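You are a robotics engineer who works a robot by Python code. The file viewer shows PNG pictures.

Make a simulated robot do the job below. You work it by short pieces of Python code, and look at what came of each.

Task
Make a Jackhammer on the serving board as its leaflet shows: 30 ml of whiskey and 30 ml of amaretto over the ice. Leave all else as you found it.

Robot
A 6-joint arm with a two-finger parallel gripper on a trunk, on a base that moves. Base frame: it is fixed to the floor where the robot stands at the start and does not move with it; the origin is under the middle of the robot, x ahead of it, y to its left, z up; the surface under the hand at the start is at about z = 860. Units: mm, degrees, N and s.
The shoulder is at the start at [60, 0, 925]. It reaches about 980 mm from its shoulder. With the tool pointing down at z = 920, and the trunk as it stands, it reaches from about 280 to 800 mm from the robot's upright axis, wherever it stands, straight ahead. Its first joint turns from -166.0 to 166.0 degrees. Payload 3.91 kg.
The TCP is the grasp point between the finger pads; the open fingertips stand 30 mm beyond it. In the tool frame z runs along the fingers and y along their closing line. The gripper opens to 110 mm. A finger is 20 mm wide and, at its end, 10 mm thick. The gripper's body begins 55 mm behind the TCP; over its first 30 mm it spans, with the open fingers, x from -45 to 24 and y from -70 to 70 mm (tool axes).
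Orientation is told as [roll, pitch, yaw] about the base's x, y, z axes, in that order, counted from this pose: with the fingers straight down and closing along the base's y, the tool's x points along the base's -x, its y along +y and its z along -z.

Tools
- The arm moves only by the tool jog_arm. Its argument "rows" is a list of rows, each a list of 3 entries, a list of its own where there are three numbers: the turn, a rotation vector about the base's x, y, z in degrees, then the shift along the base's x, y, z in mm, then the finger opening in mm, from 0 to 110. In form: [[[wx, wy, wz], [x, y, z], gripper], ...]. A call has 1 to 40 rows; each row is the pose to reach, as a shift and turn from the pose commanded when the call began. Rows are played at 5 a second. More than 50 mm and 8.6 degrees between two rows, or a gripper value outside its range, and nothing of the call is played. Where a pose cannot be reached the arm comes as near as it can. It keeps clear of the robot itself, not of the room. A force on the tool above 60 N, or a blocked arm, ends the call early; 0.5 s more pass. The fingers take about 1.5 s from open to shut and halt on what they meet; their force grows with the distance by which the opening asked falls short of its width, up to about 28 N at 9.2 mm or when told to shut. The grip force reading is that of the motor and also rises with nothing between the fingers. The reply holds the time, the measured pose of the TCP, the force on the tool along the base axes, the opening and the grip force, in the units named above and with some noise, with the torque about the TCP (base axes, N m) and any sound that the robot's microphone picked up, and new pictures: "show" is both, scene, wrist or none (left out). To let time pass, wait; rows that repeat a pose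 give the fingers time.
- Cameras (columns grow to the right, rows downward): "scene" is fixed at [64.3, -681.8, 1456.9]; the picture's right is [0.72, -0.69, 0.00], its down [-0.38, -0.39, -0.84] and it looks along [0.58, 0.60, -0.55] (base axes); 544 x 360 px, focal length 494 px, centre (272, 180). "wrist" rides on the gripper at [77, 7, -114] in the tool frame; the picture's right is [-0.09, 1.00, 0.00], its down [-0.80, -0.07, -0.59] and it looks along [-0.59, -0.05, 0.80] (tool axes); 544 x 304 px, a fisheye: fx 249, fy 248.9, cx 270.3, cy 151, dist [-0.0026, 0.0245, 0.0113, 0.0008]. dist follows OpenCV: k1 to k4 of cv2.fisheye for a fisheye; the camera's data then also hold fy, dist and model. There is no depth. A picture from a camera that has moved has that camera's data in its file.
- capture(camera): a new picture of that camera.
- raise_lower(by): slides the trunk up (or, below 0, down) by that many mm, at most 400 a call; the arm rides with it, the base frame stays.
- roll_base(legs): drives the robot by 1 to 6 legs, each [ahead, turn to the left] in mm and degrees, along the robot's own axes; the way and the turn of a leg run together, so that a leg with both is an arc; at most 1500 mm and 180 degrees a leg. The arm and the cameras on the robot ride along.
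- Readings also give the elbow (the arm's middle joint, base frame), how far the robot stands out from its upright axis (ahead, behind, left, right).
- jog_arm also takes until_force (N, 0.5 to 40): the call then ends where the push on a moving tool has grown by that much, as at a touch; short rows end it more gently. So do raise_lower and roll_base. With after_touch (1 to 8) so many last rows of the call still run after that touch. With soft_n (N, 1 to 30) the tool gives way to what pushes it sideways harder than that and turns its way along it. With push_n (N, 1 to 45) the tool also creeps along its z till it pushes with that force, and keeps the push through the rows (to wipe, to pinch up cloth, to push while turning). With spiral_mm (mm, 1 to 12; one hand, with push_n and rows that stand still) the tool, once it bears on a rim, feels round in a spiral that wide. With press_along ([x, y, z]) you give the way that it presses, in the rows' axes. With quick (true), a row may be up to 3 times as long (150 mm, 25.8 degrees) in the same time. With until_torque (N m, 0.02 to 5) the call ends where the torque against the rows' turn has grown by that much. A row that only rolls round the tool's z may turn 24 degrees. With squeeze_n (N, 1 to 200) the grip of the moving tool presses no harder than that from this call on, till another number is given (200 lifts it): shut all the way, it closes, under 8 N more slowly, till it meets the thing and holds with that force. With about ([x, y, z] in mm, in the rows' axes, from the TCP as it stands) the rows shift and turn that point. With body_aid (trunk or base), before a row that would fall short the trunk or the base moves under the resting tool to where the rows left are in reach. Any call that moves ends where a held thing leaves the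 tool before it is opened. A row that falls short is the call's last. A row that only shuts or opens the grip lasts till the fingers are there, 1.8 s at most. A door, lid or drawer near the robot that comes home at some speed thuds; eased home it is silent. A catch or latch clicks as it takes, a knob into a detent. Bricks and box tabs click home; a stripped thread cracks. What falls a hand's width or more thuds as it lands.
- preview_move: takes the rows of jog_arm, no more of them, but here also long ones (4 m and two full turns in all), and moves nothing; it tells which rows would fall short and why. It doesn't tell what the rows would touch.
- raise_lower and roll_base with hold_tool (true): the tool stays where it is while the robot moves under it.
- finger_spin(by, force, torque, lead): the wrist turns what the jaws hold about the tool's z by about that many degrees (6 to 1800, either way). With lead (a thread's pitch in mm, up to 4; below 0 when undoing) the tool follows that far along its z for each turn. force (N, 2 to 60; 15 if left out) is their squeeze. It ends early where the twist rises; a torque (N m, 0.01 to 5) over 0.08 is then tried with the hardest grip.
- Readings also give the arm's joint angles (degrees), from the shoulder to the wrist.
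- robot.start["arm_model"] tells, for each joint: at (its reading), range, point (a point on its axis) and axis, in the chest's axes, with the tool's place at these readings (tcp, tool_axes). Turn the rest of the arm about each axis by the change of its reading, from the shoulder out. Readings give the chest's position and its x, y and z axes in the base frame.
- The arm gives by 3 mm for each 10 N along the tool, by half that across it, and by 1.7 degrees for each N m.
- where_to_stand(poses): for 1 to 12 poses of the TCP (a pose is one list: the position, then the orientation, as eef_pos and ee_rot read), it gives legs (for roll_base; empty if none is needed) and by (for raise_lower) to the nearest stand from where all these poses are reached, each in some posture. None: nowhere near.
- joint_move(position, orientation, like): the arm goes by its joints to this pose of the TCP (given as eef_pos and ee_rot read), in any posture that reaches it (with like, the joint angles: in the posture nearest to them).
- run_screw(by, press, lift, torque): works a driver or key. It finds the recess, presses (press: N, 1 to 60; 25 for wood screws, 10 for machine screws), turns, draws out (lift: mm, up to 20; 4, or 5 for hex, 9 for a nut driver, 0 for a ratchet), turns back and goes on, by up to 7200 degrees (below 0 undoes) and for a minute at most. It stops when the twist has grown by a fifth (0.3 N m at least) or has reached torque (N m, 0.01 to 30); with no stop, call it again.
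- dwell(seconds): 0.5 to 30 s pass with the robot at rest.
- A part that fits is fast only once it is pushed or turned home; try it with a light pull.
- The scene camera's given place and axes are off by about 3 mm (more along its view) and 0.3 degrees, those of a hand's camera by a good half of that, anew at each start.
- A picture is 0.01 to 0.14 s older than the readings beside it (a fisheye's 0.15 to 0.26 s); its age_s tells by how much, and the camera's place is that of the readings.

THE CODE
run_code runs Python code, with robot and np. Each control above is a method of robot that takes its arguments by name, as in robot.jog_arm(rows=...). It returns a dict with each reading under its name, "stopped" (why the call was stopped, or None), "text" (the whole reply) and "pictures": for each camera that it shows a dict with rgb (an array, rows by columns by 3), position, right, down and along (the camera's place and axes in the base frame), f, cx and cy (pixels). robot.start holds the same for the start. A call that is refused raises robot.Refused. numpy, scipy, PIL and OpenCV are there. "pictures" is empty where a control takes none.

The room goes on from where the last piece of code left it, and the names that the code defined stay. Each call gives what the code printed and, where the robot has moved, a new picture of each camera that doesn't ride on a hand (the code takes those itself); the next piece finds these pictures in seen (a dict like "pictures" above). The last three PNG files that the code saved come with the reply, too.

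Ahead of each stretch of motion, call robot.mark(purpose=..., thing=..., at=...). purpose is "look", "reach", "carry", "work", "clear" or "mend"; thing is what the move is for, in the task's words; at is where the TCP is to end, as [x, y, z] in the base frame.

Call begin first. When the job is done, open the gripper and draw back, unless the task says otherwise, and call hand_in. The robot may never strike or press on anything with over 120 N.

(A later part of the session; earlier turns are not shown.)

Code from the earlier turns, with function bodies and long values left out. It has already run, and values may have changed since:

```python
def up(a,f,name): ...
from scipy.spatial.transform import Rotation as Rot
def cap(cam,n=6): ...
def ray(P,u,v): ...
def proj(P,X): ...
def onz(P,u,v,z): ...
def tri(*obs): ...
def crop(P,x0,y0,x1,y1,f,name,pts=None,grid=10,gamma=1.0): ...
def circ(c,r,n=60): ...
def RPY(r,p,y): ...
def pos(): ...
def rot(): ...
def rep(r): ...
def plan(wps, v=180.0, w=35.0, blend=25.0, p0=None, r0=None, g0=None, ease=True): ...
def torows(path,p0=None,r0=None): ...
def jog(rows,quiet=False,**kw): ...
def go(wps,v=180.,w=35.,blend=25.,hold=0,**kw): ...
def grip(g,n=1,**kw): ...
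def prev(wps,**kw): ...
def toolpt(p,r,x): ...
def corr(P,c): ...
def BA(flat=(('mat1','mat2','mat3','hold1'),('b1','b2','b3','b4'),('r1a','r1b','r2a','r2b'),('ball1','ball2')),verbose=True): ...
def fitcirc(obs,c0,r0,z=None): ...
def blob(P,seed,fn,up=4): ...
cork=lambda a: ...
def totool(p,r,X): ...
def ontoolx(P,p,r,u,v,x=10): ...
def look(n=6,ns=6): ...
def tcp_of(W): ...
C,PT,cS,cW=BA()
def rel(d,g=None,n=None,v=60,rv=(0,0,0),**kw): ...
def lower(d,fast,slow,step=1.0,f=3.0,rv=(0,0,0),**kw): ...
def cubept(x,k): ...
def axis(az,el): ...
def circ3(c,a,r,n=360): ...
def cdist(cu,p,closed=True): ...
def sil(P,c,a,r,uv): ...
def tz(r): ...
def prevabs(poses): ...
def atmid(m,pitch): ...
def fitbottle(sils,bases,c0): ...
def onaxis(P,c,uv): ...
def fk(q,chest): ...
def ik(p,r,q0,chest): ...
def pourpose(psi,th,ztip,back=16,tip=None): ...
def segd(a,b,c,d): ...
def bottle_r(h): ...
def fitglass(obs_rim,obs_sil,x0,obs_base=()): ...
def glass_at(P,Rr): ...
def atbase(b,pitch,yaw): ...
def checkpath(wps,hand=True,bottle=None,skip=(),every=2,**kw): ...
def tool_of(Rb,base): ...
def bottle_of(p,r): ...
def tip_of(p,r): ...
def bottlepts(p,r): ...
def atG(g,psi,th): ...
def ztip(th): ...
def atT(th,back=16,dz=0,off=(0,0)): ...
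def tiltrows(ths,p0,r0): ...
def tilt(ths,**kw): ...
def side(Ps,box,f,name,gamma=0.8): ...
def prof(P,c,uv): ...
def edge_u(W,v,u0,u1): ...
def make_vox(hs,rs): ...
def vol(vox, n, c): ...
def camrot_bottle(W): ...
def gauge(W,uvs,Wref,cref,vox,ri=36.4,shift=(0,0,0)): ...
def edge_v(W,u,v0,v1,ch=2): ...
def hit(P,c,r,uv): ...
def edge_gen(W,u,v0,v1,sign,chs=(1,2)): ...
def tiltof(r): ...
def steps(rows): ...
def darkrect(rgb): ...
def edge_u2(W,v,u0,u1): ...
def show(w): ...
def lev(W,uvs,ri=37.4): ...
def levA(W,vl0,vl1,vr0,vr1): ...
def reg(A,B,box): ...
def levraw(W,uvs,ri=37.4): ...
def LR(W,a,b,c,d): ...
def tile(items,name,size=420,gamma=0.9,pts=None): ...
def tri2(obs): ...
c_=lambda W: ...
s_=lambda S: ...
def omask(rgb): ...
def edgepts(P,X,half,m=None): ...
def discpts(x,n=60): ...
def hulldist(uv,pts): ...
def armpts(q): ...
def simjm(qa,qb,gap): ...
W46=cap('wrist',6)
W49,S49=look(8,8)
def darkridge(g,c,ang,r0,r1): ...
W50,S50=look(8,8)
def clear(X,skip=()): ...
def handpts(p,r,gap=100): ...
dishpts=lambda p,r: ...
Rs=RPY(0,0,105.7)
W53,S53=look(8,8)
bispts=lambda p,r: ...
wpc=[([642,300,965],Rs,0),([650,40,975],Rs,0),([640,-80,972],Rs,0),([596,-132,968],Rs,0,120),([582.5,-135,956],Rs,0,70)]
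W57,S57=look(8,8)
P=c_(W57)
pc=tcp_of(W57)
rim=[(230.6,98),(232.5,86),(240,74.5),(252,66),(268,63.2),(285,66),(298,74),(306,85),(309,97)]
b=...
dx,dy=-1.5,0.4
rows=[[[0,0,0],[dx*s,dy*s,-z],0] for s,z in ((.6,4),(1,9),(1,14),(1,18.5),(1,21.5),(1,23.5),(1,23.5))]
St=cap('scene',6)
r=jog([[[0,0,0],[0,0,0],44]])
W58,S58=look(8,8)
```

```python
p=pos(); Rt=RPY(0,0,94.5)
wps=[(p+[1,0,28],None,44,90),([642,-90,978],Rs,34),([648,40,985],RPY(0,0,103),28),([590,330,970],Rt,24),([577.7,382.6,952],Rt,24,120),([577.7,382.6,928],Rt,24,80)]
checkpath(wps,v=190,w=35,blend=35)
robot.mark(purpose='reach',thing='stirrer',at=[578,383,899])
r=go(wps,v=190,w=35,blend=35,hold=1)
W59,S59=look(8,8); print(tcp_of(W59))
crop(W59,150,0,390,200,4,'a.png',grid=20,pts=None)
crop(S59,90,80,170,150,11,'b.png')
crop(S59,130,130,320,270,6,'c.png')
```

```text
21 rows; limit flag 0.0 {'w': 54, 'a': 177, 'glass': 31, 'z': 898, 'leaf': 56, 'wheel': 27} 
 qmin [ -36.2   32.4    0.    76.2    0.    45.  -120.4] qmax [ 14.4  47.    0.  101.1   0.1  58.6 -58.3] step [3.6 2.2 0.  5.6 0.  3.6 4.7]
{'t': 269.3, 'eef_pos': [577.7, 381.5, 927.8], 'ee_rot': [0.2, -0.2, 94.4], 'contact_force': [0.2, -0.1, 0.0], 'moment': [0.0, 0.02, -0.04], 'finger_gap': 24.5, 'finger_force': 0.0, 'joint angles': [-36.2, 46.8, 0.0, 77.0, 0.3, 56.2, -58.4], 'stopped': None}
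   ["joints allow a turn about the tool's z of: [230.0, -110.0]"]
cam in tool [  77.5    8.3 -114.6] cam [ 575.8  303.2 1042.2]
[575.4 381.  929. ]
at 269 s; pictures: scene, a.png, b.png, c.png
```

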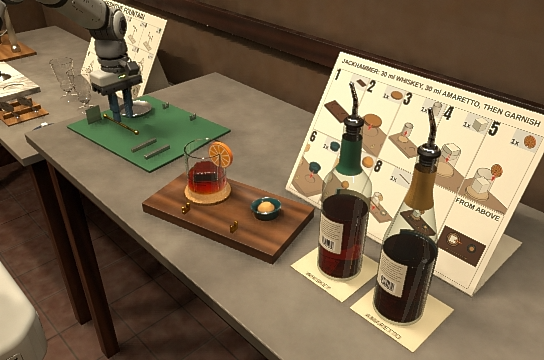

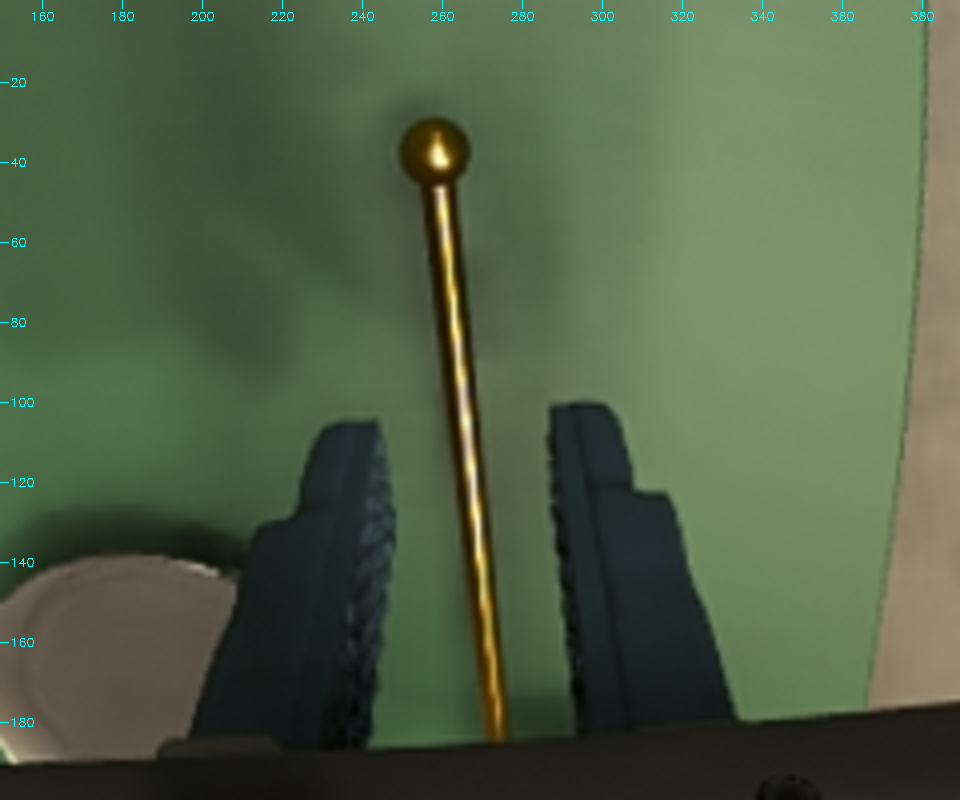

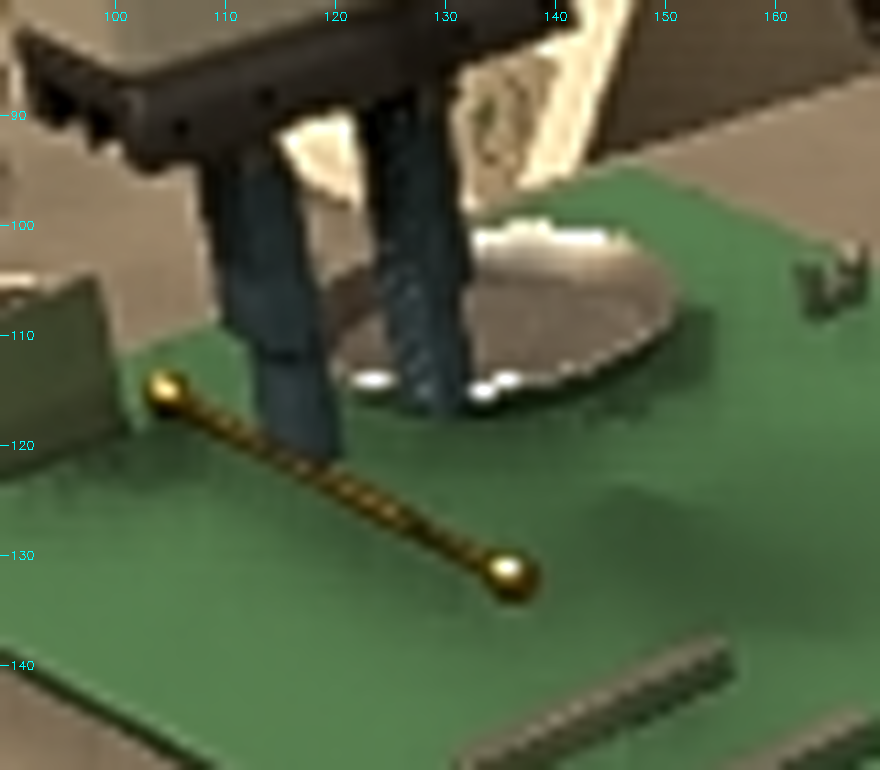

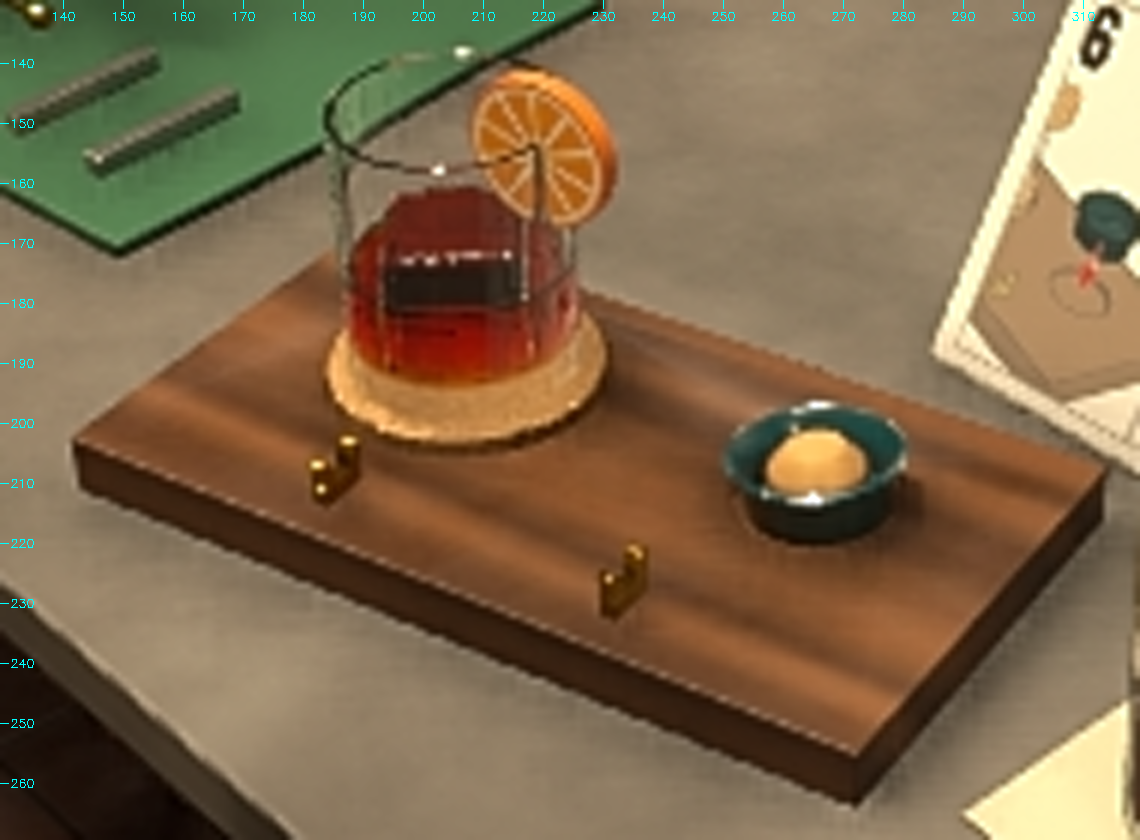

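```python
P=c_(W59); pc=tcp_of(W59); Q=s_(S59)
b1,e=tri2([(P,(258.2,37.1)),(Q,(136.1,132))]); print(b1,e,totool(pc,W59['r'],b1))
print('ball r',np.linalg.norm(b1-P['position'])*np.arccos(ray(P,249.3,37.5)@ray(P,267,36.8))/2)
for z in (870.5,873):
    pts=np.array([onz(P,u,v,z) for u,v in ((258.2,37.1),(260.9,60),(265.3,100),(269.4,140),(273,180))]); print(z,totool(pc,W59['r'],pts).round(1).tolist())
print('rod width',np.linalg.norm(onz(P,261.7,100,872)-onz(P,269,99.5,872)))
print('far ball',onz(Q,104.6,115.2,b1[2]),np.linalg.norm(onz(Q,104.6,115.2,b1[2])-b1))
```

```text
[580.7 333.6 874.5] [[-0.8, -0.4], [-0.3, 0.0]] [47.9 -1.8 54.3]
ball r 5.789734421055262
870.5 [[46.9, -1.6, 58.4], [30.3, -1.5, 58.4], [-1.0, -1.4, 58.5], [-37.3, -1.7, 58.7], [-82.6, -2.4, 58.8]]
873 [[47.3, -1.4, 55.9], [31.0, -1.3, 55.9], [0.2, -1.3, 56.0], [-35.6, -1.5, 56.2], [-80.2, -2.2, 56.3]]
rod width 5.420908044282591
far ball [570.7 474.1 874.5] 140.89401127174017
at 269 s; pictures: none, as the robot has not moved
```

```python
robot.mark(purpose='reach',thing='stirrer',at=[579,383,899])
dx,dy=1.4,0.1
rows=[[[0,0,0],[dx*s,dy*s,-z],g] for s,z,g in ((.6,4,23),(1,9,21),(1,14,19),(1,19,18),(1,23,17),(1,25.5,16),(1,27,16),(1,28.3,16),(1,29.5,16),(1,30.7,16),(1,31.9,16),(1,33,16))]
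r=jog(rows,until_force=3,squeeze_n=14)
print(tcp_of({'position':cap('wrist',4)['position'],'r':rot()}))
up=2.2 if r['stopped'] else 0
r=jog([[[0,0,0],[0,0,up],16],[[0,0,0],[0,0,up],0]])
W60,S60=look(8,8); print(tcp_of(W60))
crop(W60,150,0,390,200,4,'a.png',grid=20,pts=None)
crop(S60,90,80,170,150,11,'b.png')
```

```text
{'t': 271.9, 'eef_pos': [578.3, 381.9, 898.1], 'ee_rot': [0.1, -0.2, 94.5], 'contact_force': [-0.8, 0.0, 3.5], 'moment': [-0.02, -0.04, -0.01], 'finger_gap': 15.7, 'finger_force': 0.1, 'joint angles': [-36.1, 49.4, 0.0, 77.3, 0.2, 53.3, -58.5], 'stopped': None}
   ["joints allow a turn about the tool's z of: [230.0, -110.0]"]
[577.2 381.8 898.8]
{'t': 273.3, 'eef_pos': [578.5, 382.1, 898.1], 'ee_rot': [0.0, -0.1, 94.5], 'contact_force': [1.6, -2.4, 4.3], 'moment': [0.01, -0.03, -0.02], 'finger_gap': 4.8, 'finger_force': 14.2, 'joint angles': [-36.2, 49.4, 0.0, 77.3, -0.1, 53.2, -58.2], 'stopped': None}
   ['mean force: [0.49, -0.73, 3.22]', "joints allow a turn about the tool's z of: [230.0, -110.0]"]
cam in tool [  77.4    7.4 -114.2] cam [ 577.2  304.2 1012.2]
[577.1 381.8 898.9]
at 273 s; pictures: scene, a.png, b.png
```

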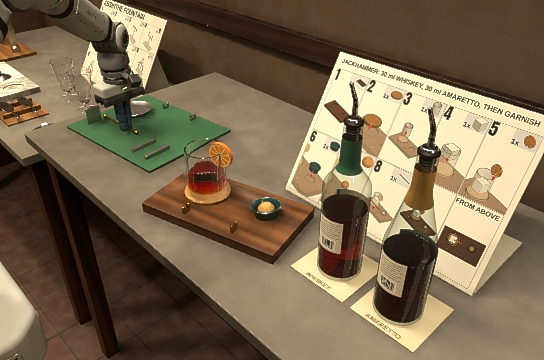

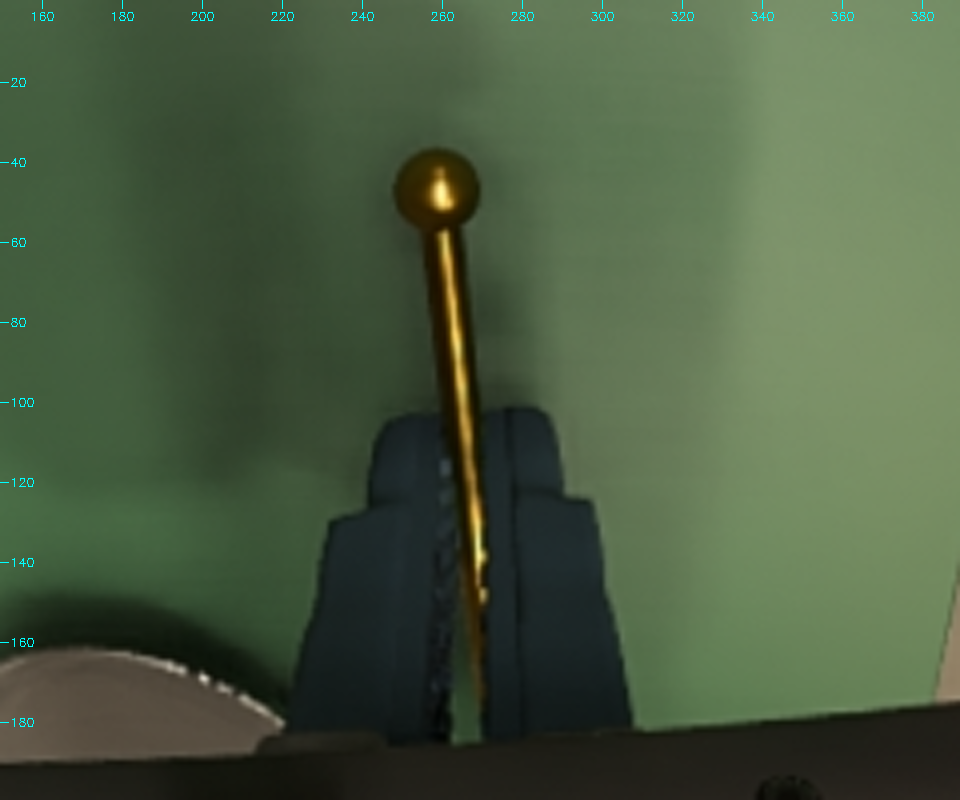

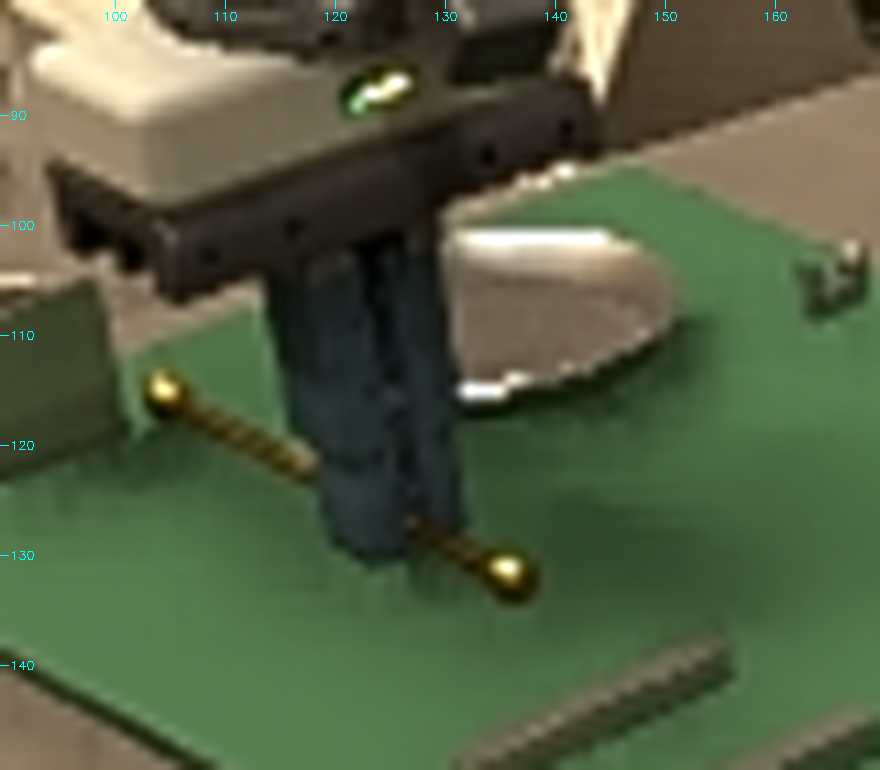

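```python
crop(W50,322,80,362,110,14,'a.png',grid=5); 
tile([(W46,cW,[474,-29,890],14),(W46,cW,[503.5,-135.6,890],14),(W49,cW,[474,-29,890],16),(W57,cW,[503.5,-135.6,890],20),(W58,cW,[503.5,-135.6,890],20),(W53,cW,[503.5,-135.6,890],20)],'b.png',size=440)
P=c_(W60); pc=tcp_of(W60)
d=ray(P,258.7,46.8); 
for zt in (22,24.2,26): print(zt,totool(pc,W60['r'],onz(P,258.7,46.8,pc[2]-zt)),totool(pc,W60['r'],onz(P,265.3,103,pc[2]-zt)))
aR=np.array([np.cos(np.radians(105.6)),np.sin(np.radians(105.6)),0])
RODZ=24.2
def place_pose(Gp,t):
    Rr=Rot.from_rotvec(-np.radians(t)*aR)*RPY(0,0,105.6); return np.array(Gp,float)-(toolpt([0,0,0],Rr,[0,0,RODZ])),Rr
for t in (0,10,14,18):
    pp,rr=place_pose([494.9,-104.5,893],t); print(t,pp,clear(handpts(pp,rr,5)))
```

```text
22 [48.   0.1 21.9] [13.9  0.3 22. ]
24.2 [47.5 -0.1 24.1] [12.9  0.1 24.2]
26 [47.1 -0.2 25.9] [12.  0. 26.]
0 [ 494.9 -104.5  917.2] {'w': 95, 'a': 213, 'glass': 1, 'z': 887, 'leaf': 165, 'wheel': 14}
10 [ 490.9 -105.6  916.8] {'w': 101, 'a': 212, 'glass': 8, 'z': 884, 'leaf': 166, 'wheel': 28}
14 [ 489.3 -106.1  916.5] {'w': 105, 'a': 212, 'glass': 12, 'z': 883, 'leaf': 167, 'wheel': 34}
18 [ 487.7 -106.5  916. ] {'w': 108, 'a': 212, 'glass': 17, 'z': 882, 'leaf': 167, 'wheel': 41}
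at 273 s; pictures: a.png, b.png
```

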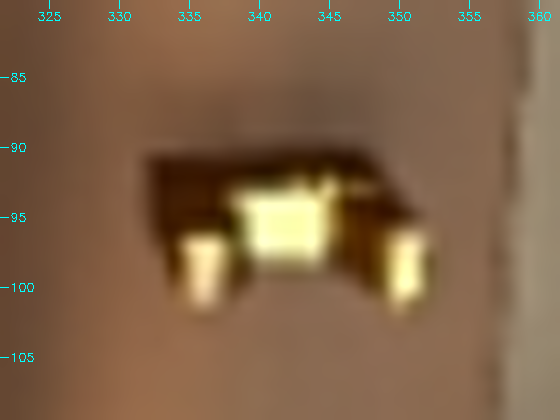

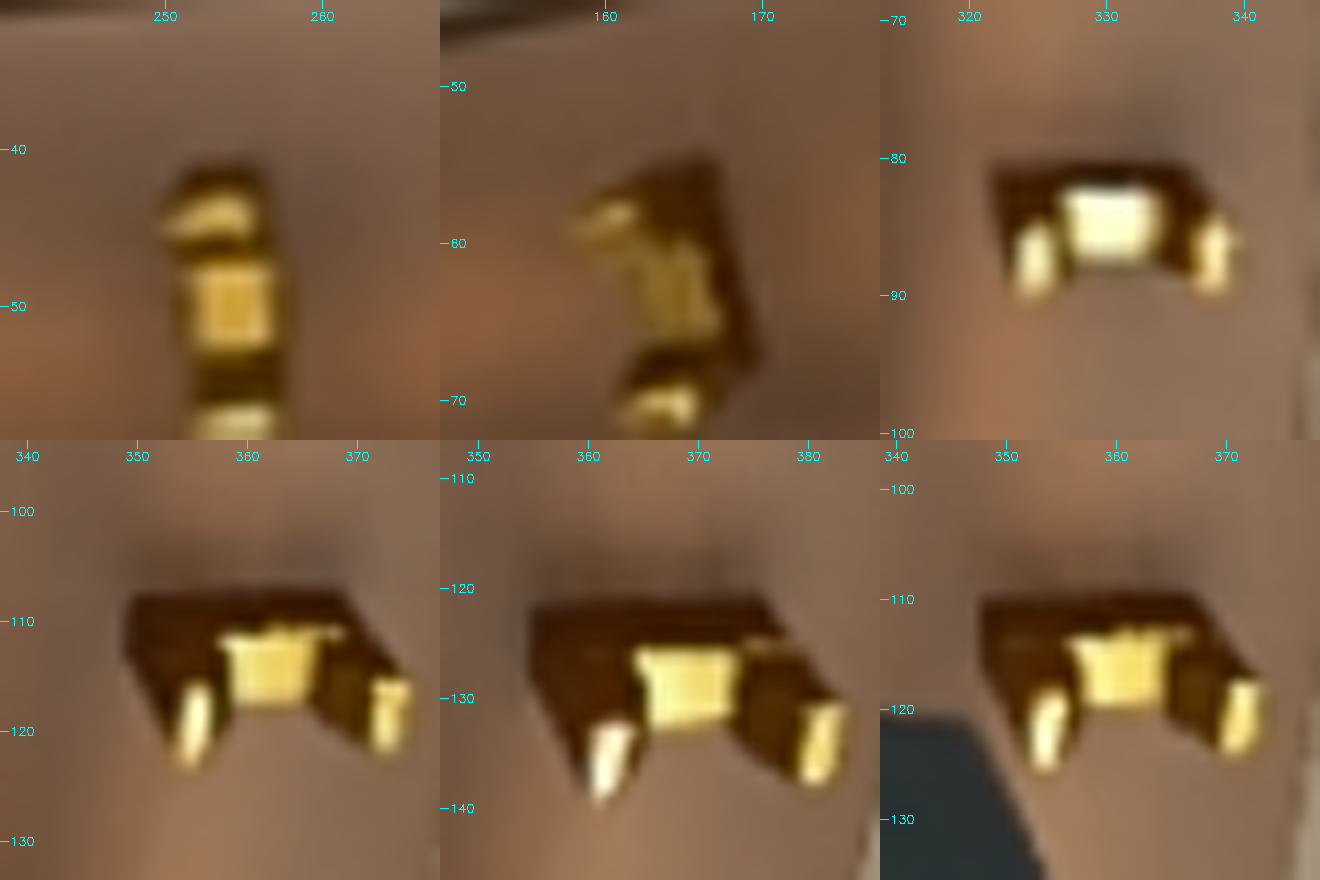

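```python
def boxpts(p,r,x0,x1,y,z0,z1):
    L=[]
    for s in np.linspace(0,1,15):
        for x in (x0,x1):
            for z in (z0,z1): L.append([x,-y+2*y*s,z])
            for yy in (-y,y): L.append([x,yy,z0+(z1-z0)*s])
        for yy in (-y,y):
            for z in (z0,z1): L.append([x0+(x1-x0)*s,yy,z])
    return toolpt(p,r,np.array(L,float))
crop(s_(S58),215,110,325,220,9,'a.png',pts=[boxpts(tcp_of(W58),W58['r'],-45,24,58,-55,-85)])
r2c=tri2([(c_(W57),(362.3,114.5)),(c_(W58),(369,129)),(c_(W53),(360.5,116.3)),(c_(W46),(164,63))]); print(r2c)
for W,uv in ((W57,(362.3,114.5)),(W58,(369,129)),(W53,(360.5,116.3)),(W46,(164,63)),(W46,(254.3,50)),(W49,(330.2,84.7)),(W50,(342,95.6))): print(onz(c_(W),*uv,888))
Q=s_(S59); print(onz(Q,182.5,207,897),onz(Q,187.5,203,897),onz(Q,231,226,897),onz(Q,235.5,221.3,897))
stpts=lambda p,r: toolpt(p,r,np.array([[x,0,RODZ+6] for x in np.linspace(-99,53,12)]))
pH,RH=place_pose([494.9,-104.5,915],16)
p=pos()
wpc=[(p+[0,0,30],None,0,90),([520,260,975],RPY(0,0,99),0),([440,80,990],Rot.from_rotvec(-np.radians(12)*aR)*RPY(0,0,104),0),(pH+[-14,-4,32],RH,0,140),(pH,RH,0,70)]
qs=checkpath([(w[0],w[1],5)+tuple(w[3:]) for w in wpc],bottle=stpts,v=180,w=35,blend=35,g0=5)
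```

```text
(array([ 504.1, -136.4,  894.5]), [[-3.5, 1.1], [-0.8, 0.5], [-0.5, 0.9], [-2.5, -2.6]])
[ 498.1 -135.2  888. ]
[ 499.8 -133.7  888. ]
[ 500.6 -134.4  888. ]
[ 509.3 -135.7  888. ]
[479.9 -27.6 888. ]
[473.  -28.8 888. ]
[471.8 -27.6 888. ]
[466.2 -31.6 897. ] [480.6 -27.7 897. ] [ 495.8 -139.1  897. ] [ 510.5 -134.3  897. ]
23 rows; limit flag 0.0 {'w': 117, 'a': 222, 'glass': 20, 'z': 872, 'leaf': 178, 'wheel': 38, 'b_w': 138, 'b_a': 254, 'b_glass': 31, 'b_z': 872, 'b_leaf': 180, 'b_wheel': 76} 
 qmin [ -36.1    7.4    0.    77.    -1.3   20.8 -146.3] qmax [ 18.8  49.    0.  134.2  25.4  55.3 -58.5] step [4.6 4.5 0.  6.6 3.  4.4 7.3]
at 273 s; pictures: a.png
```

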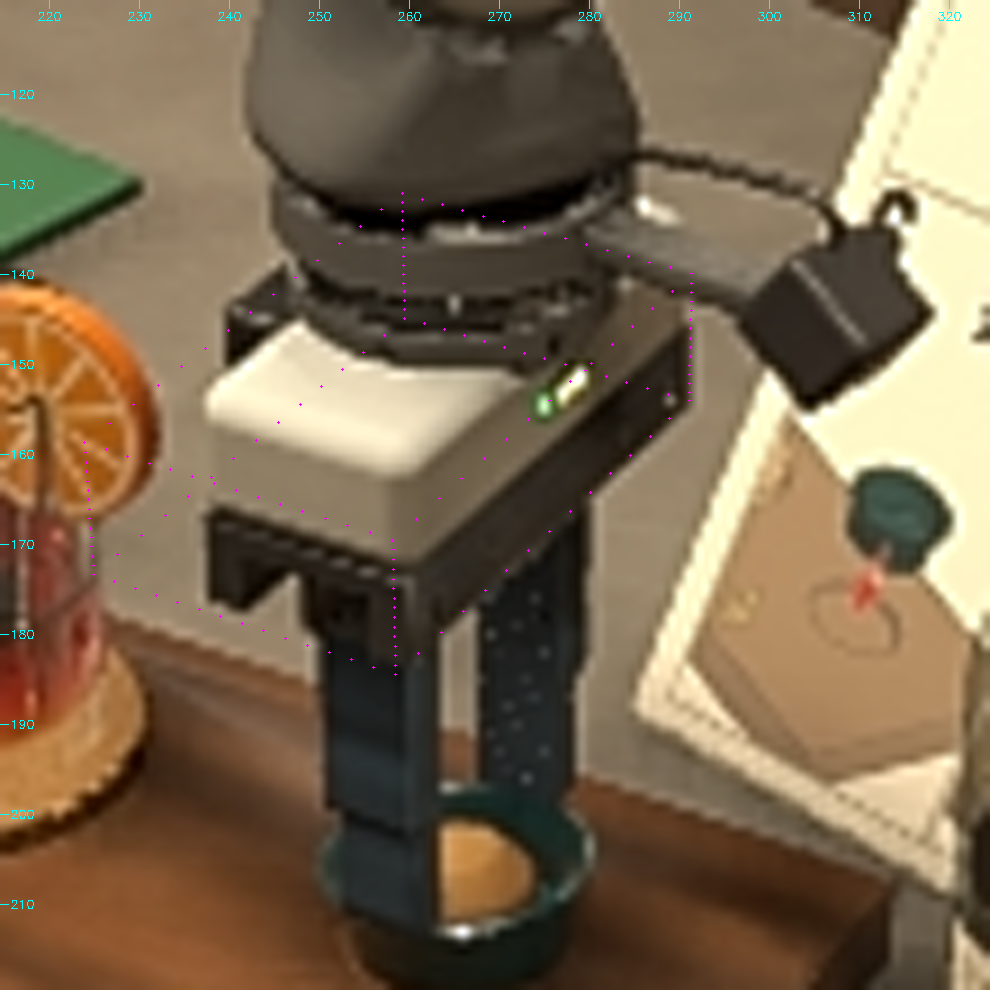

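```python
def handpts(p,r,gap=100):
    L=[]
    for z in (-55,-70,-85,-110):
        for x in np.linspace(-24,24,5):
            for y in np.linspace(-max(58,gap/2+16),max(58,gap/2+16),13): L.append([x,y,z])
        for y in (-30,0,30): L.append([-45,y,z])
    for sy in(-1,1):
        for x in(-10,10):
            for z in(30,10): L+=[[x,sy*(gap/2+10.5),z],[x,sy*gap/2,z]]
            for z in(2,-10,-30,-55): L+=[[x,sy*(gap/2+16),z],[x,sy*gap/2,z]]
    for y in(-12,26): L+=[[89,y,-105],[107,y,-129],[65,y,-123]]
    for t in np.linspace(0,2*np.pi,8,endpoint=False):
        for z in(-130,-170,-205): L.append([50*np.cos(t),50*np.sin(t),z])
    return toolpt(p,r,np.array(L,float))
pH,RH=place_pose([495.2,-104.5,916],10)
print(clear(handpts(*place_pose([495.2,-104.5,891],10),12)))
p=pos()
wpc=[(p+[0,0,30],None,0,90),([525,260,975],RPY(0,0,99),0),([450,80,992],Rot.from_rotvec(-np.radians(8)*aR)*RPY(0,0,104),0),(pH+[-16,0,40],RH,0,150),(pH,RH,0,70)]
qs=checkpath([(w[0],w[1],5)+tuple(w[3:]) for w in wpc],bottle=stpts,v=180,w=35,blend=35,g0=5)
robot.mark(purpose='carry',thing='stirrer',at=[491,-106,916])
r=go(wpc,v=180,w=35,blend=35,hold=1)
W61,S61=look(8,8); print(tcp_of(W61))
crop(W61,150,0,390,200,4,'a.png',grid=20,pts=None)
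crop(S61,160,140,280,250,9,'b.png')
```

```text
{'w': 100, 'a': 211, 'glass': 26, 'z': 882, 'leaf': 166, 'wheel': 28}
23 rows; limit flag 0.0 {'w': 111, 'a': 221, 'glass': 22, 'z': 872, 'leaf': 181, 'wheel': 28, 'b_w': 138, 'b_a': 254, 'b_glass': 30, 'b_z': 872, 'b_leaf': 181, 'b_wheel': 72} 
 qmin [ -36.1    9.5    0.    77.    -0.8   26.8 -131.8] qmax [ 16.5  49.    0.  130.1  11.7  55.3 -58.5] step [4.5 4.4 0.  6.4 1.5 3.4 6. ]
{'t': 278.2, 'eef_pos': [491.6, -105.1, 938.2], 'ee_rot': [-9.9, 0.0, 105.5], 'contact_force': [-0.5, -0.6, -0.3], 'moment': [0.01, 0.0, -0.03], 'finger_gap': 4.8, 'finger_force': 14.6, 'joint angles': [16.0, 20.6, 0.0, 124.8, 11.7, 26.6, -131.6], 'stopped': None}
   ["joints allow a turn about the tool's z of: [300.0, -40.0]"]
cam in tool [  78.4    7.6 -115.6] cam [ 486.2 -188.  1050.8]
[ 490.1 -106.8  940.1]
at 278 s; pictures: scene, a.png, b.png
```

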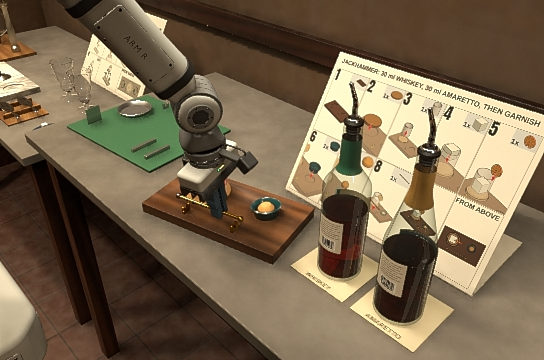

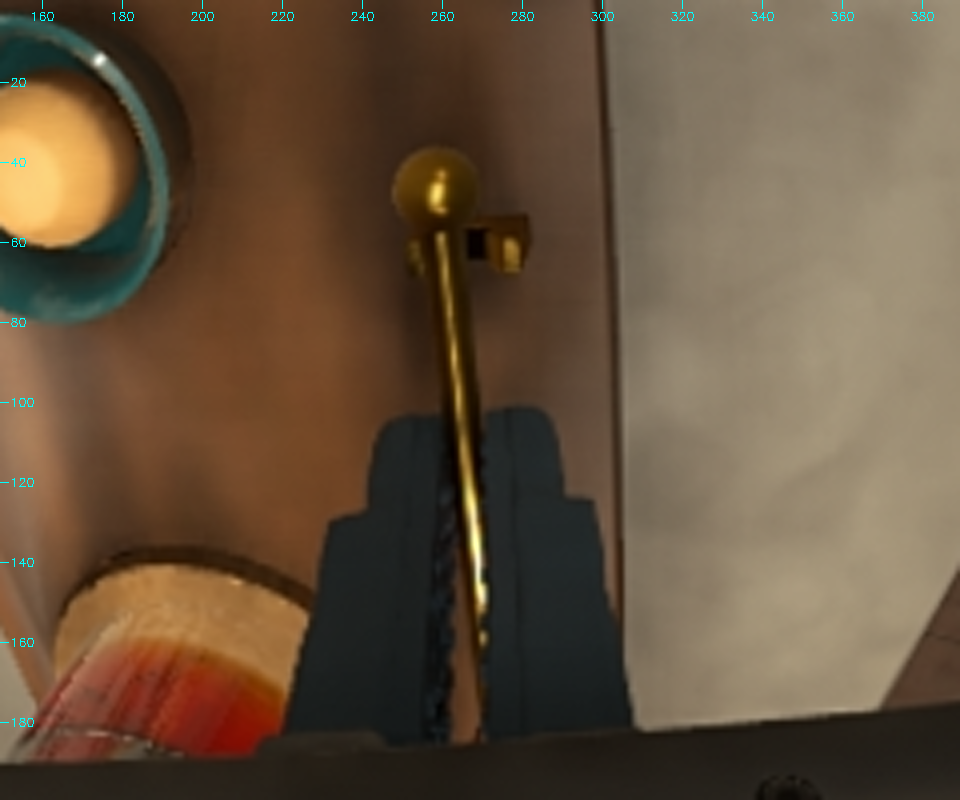

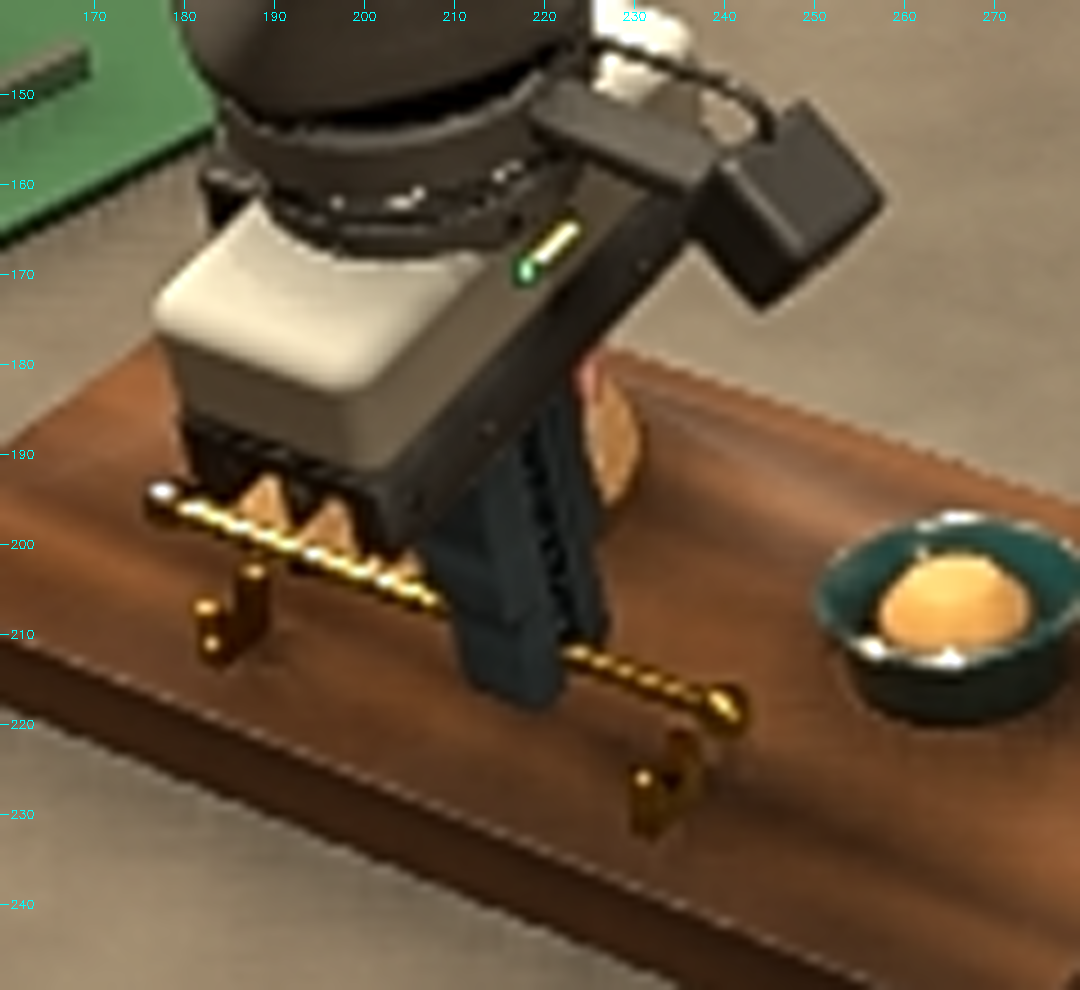

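```python
P=c_(W61); pc=tcp_of(W61); Q=s_(S61)
bN=toolpt(pc,W61['r'],[47.5,-0.1,RODZ]); bF=toolpt(pc,W61['r'],[47.5-140.5,-0.1,RODZ]); print('balls model',bN,bF)
bNt,e=tri2([(P,(258.7,46.8)),(Q,(239.8,218.3))]); print('near ball tri',bNt,e)
bFs=onz(Q,177.9,194.9,bNt[2]); print('far ball scene',bFs,np.linalg.norm(bFs-bNt),np.degrees(np.arctan2(*(bFs-bNt)[1::-1])))
pa,e1=tri2([(P,(277.2,63.2)),(Q,(231,226))]); pb,e2=tri2([(P,(253.2,64.3)),(Q,(235.5,221.5))]); print(pa,e1,pb,e2)
r2=(pa+pb)/2; r1=(onz(Q,182.4,207,r2[2])+onz(Q,187.6,202.9,r2[2]))/2; print('r1',r1,'r2',r2,np.degrees(np.arctan2(*(r1-r2)[1::-1])),np.linalg.norm(r1-r2))
a=(r1-r2)/np.linalg.norm(r1-r2); n_=np.array([a[1],-a[0],0]); M=(r1+r2)/2
for nm,X in (('near',bNt),('far',bFs),('near model',bN),('far model',bF)): print(nm,'along',round((X-M)@a,1),'lateral',round((X-M)@n_,1),'up',round(X[2]-M[2],1))
print('board edge dir',np.degrees(np.arctan2(*(onz(P,305,150,881)-onz(P,299.5,5,881))[1::-1])),W61['r'].as_euler('xyz',degrees=True))
crop(W61,235,30,300,80,14,'a.png',grid=5)
```

```text
balls model [ 506.9 -151.5  916.3] [469.3 -16.1 916.3]
near ball tri [ 507.  -151.1  915.3] [[-0.2, -0.2], [-0.1, -0.0]]
far ball scene [469.2 -15.4 915.3] 140.80786783328858 105.53643422823593
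[ 496.9 -137.4  895.5] [[-0.1, -0.2], [-0.1, -0.0]] [ 512.  -132.5  894.6] [[0.1, 0.2], [0.1, 0.0]]
r1 [474.9 -27.2 895. ] r2 [ 504.5 -134.9  895. ] 105.35679501918395 111.72639625908741
near along -72.1 lateral -1.9 up 20.2
far along 68.7 lateral -2.3 up 20.2
near model along -72.4 lateral -2.1 up 21.3
far model along 68.1 lateral -2.4 up 21.3
board edge dir 105.76486770963719 [ -9.9   0.  105.5]
at 278 s; pictures: a.png
```

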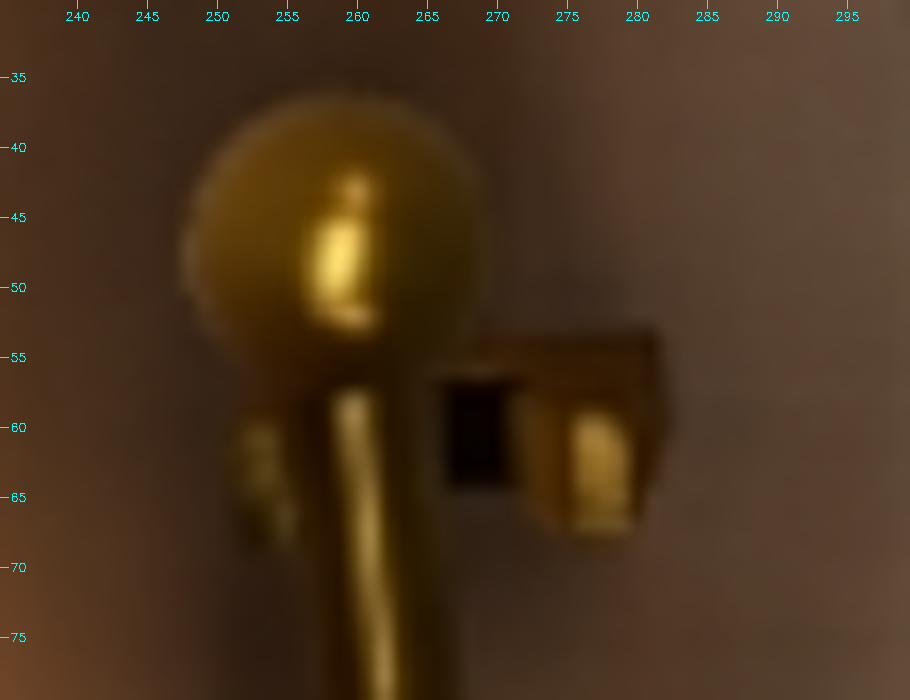

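```python
robot.mark(purpose='carry',thing='stirrer',at=[493,-103,912])
dx,dy=1.5,2.4
rows=[[[0,0,0],[dx*s,dy*s,-z],0] for s,z in ((.6,4),(1,9),(1,14),(1,18.5),(1,21.5),(1,23.5),(1,25),(1,26.2),(1,27.4),(1,28.6),(1,29.8),(1,31))]
r=jog(rows,until_force=2.5)
W62,S62=look(8,8); print(tcp_of(W62))
crop(W62,215,20,335,130,8,'a.png',grid=10,pts=None)
crop(S62,160,170,280,250,9,'b.png')
```

```text
{'t': 279.9, 'eef_pos': [491.9, -102.3, 919.1], 'ee_rot': [-9.9, -0.1, 105.5], 'contact_force': [-1.2, -0.5, 0.2], 'moment': [-0.04, 0.01, 0.01], 'finger_gap': 4.8, 'finger_force': 14.6, 'joint angles': [15.6, 22.8, 0.0, 125.3, 12.8, 23.9, -132.5], 'stopped': "stopped in row 6: the force on the tool changed by as much as was asked; the commanded pose now lies on the row's line, as far along as the tool got"}
   ["joints allow a turn about the tool's z of: [300.0, -40.0]", "stopped in row 6: the force on the tool changed by as much as was asked; the commanded pose now lies on the row's line, as far along as the tool got"]
cam in tool [  78.6    6.6 -115.4] cam [ 487.6 -185.3 1031.5]
[ 491.4 -103.9  921. ]
at 280 s; pictures: scene, a.png, b.png
```

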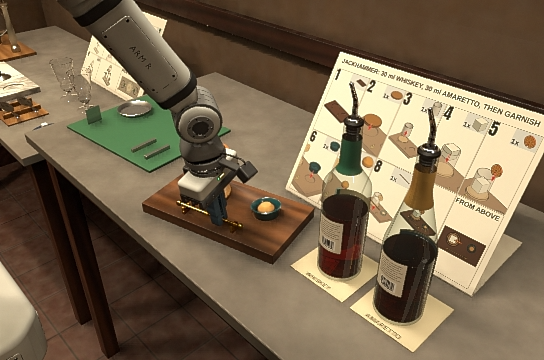

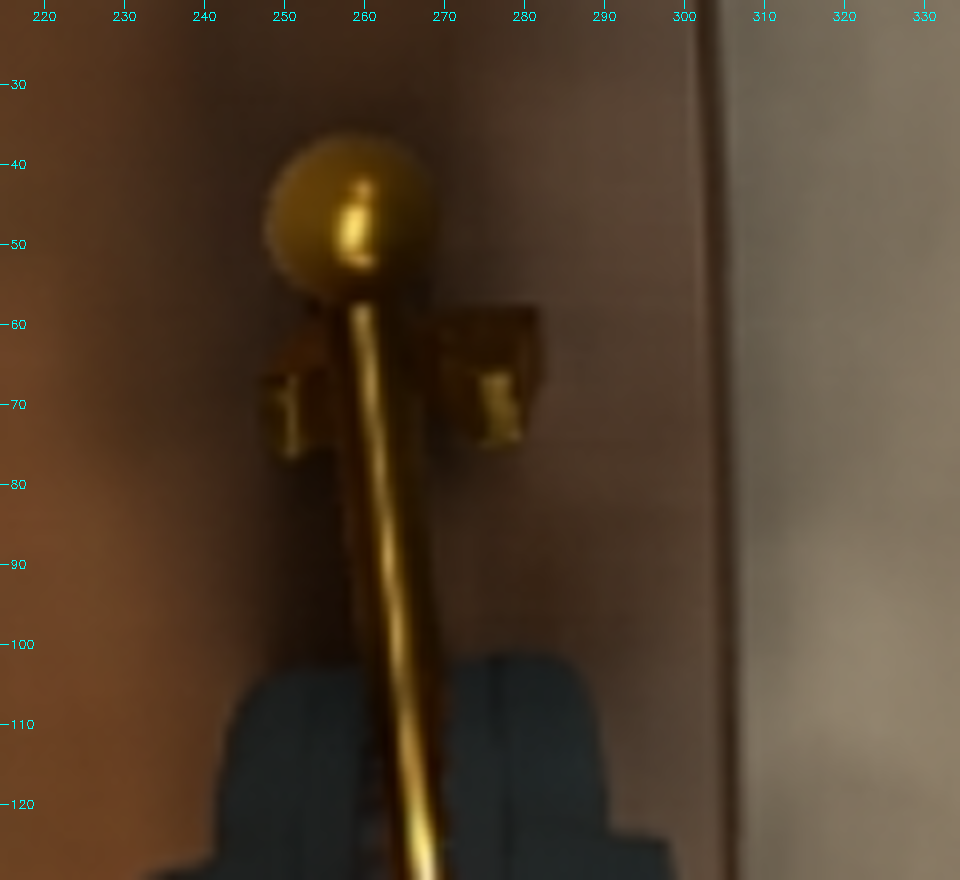

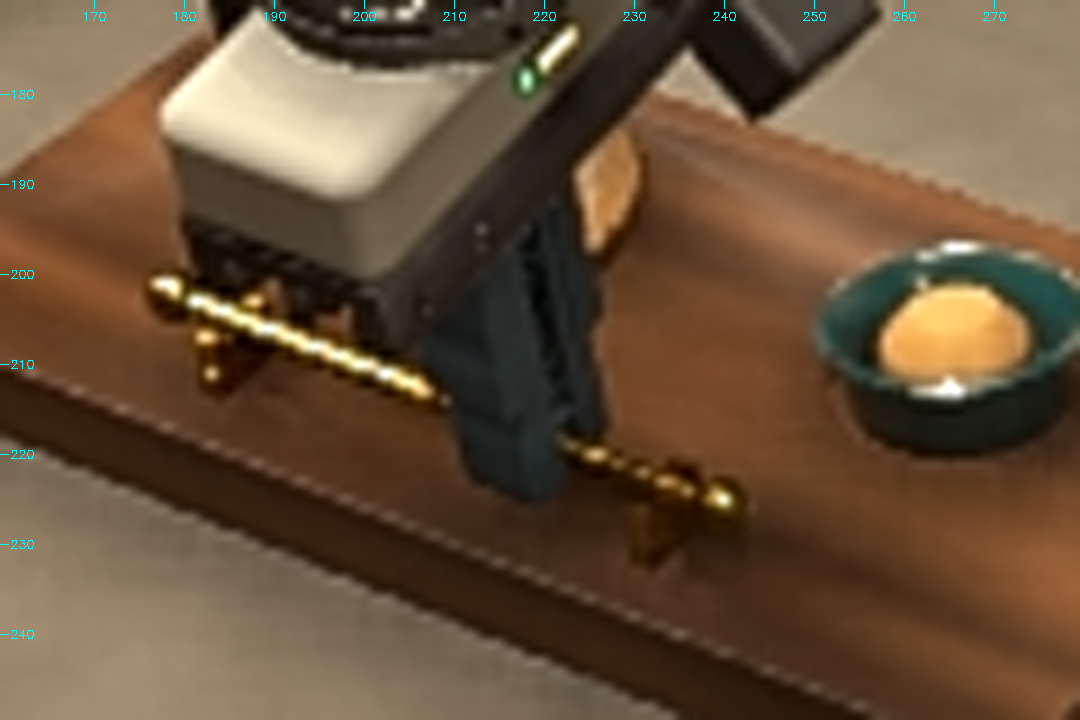

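```python
robot.mark(purpose='carry',thing='stirrer',at=[492,-102,912])
rows=[[[0,0,0],[0,0,-z],0] for z in (1.8,3.6,5.2,6.4,7.6,8.8,10)]
r=jog(rows,until_force=3.5)
W63,S63=look(8,8); print(tcp_of(W63))
crop(W63,215,20,335,130,8,'a.png',grid=10,pts=None,gamma=0.7)
crop(S63,160,170,280,250,9,'b.png')
crop(W63,0,0,544,304,2,'c.png',grid=50)
```

```text
{'t': 281.0, 'eef_pos': [492.1, -101.7, 917.9], 'ee_rot': [-9.9, -0.1, 105.5], 'contact_force': [-1.3, -0.1, -0.3], 'moment': [0.0, 0.03, 0.02], 'finger_gap': 4.8, 'finger_force': 14.5, 'joint angles': [15.6, 23.0, 0.0, 125.3, 12.8, 23.8, -132.5], 'stopped': "stopped in row 3: the force on the tool changed by as much as was asked; the commanded pose now lies on the row's line, as far along as the tool got"}
   ["joints allow a turn about the tool's z of: [300.0, -40.0]", "stopped in row 3: the force on the tool changed by as much as was asked; the commanded pose now lies on the row's line, as far along as the tool got"]
cam in tool [  78.5    7.4 -115.2] cam [ 487.  -184.8 1030. ]
[ 490.8 -103.4  919.5]
at 281 s; pictures: scene, a.png, b.png, c.png
```

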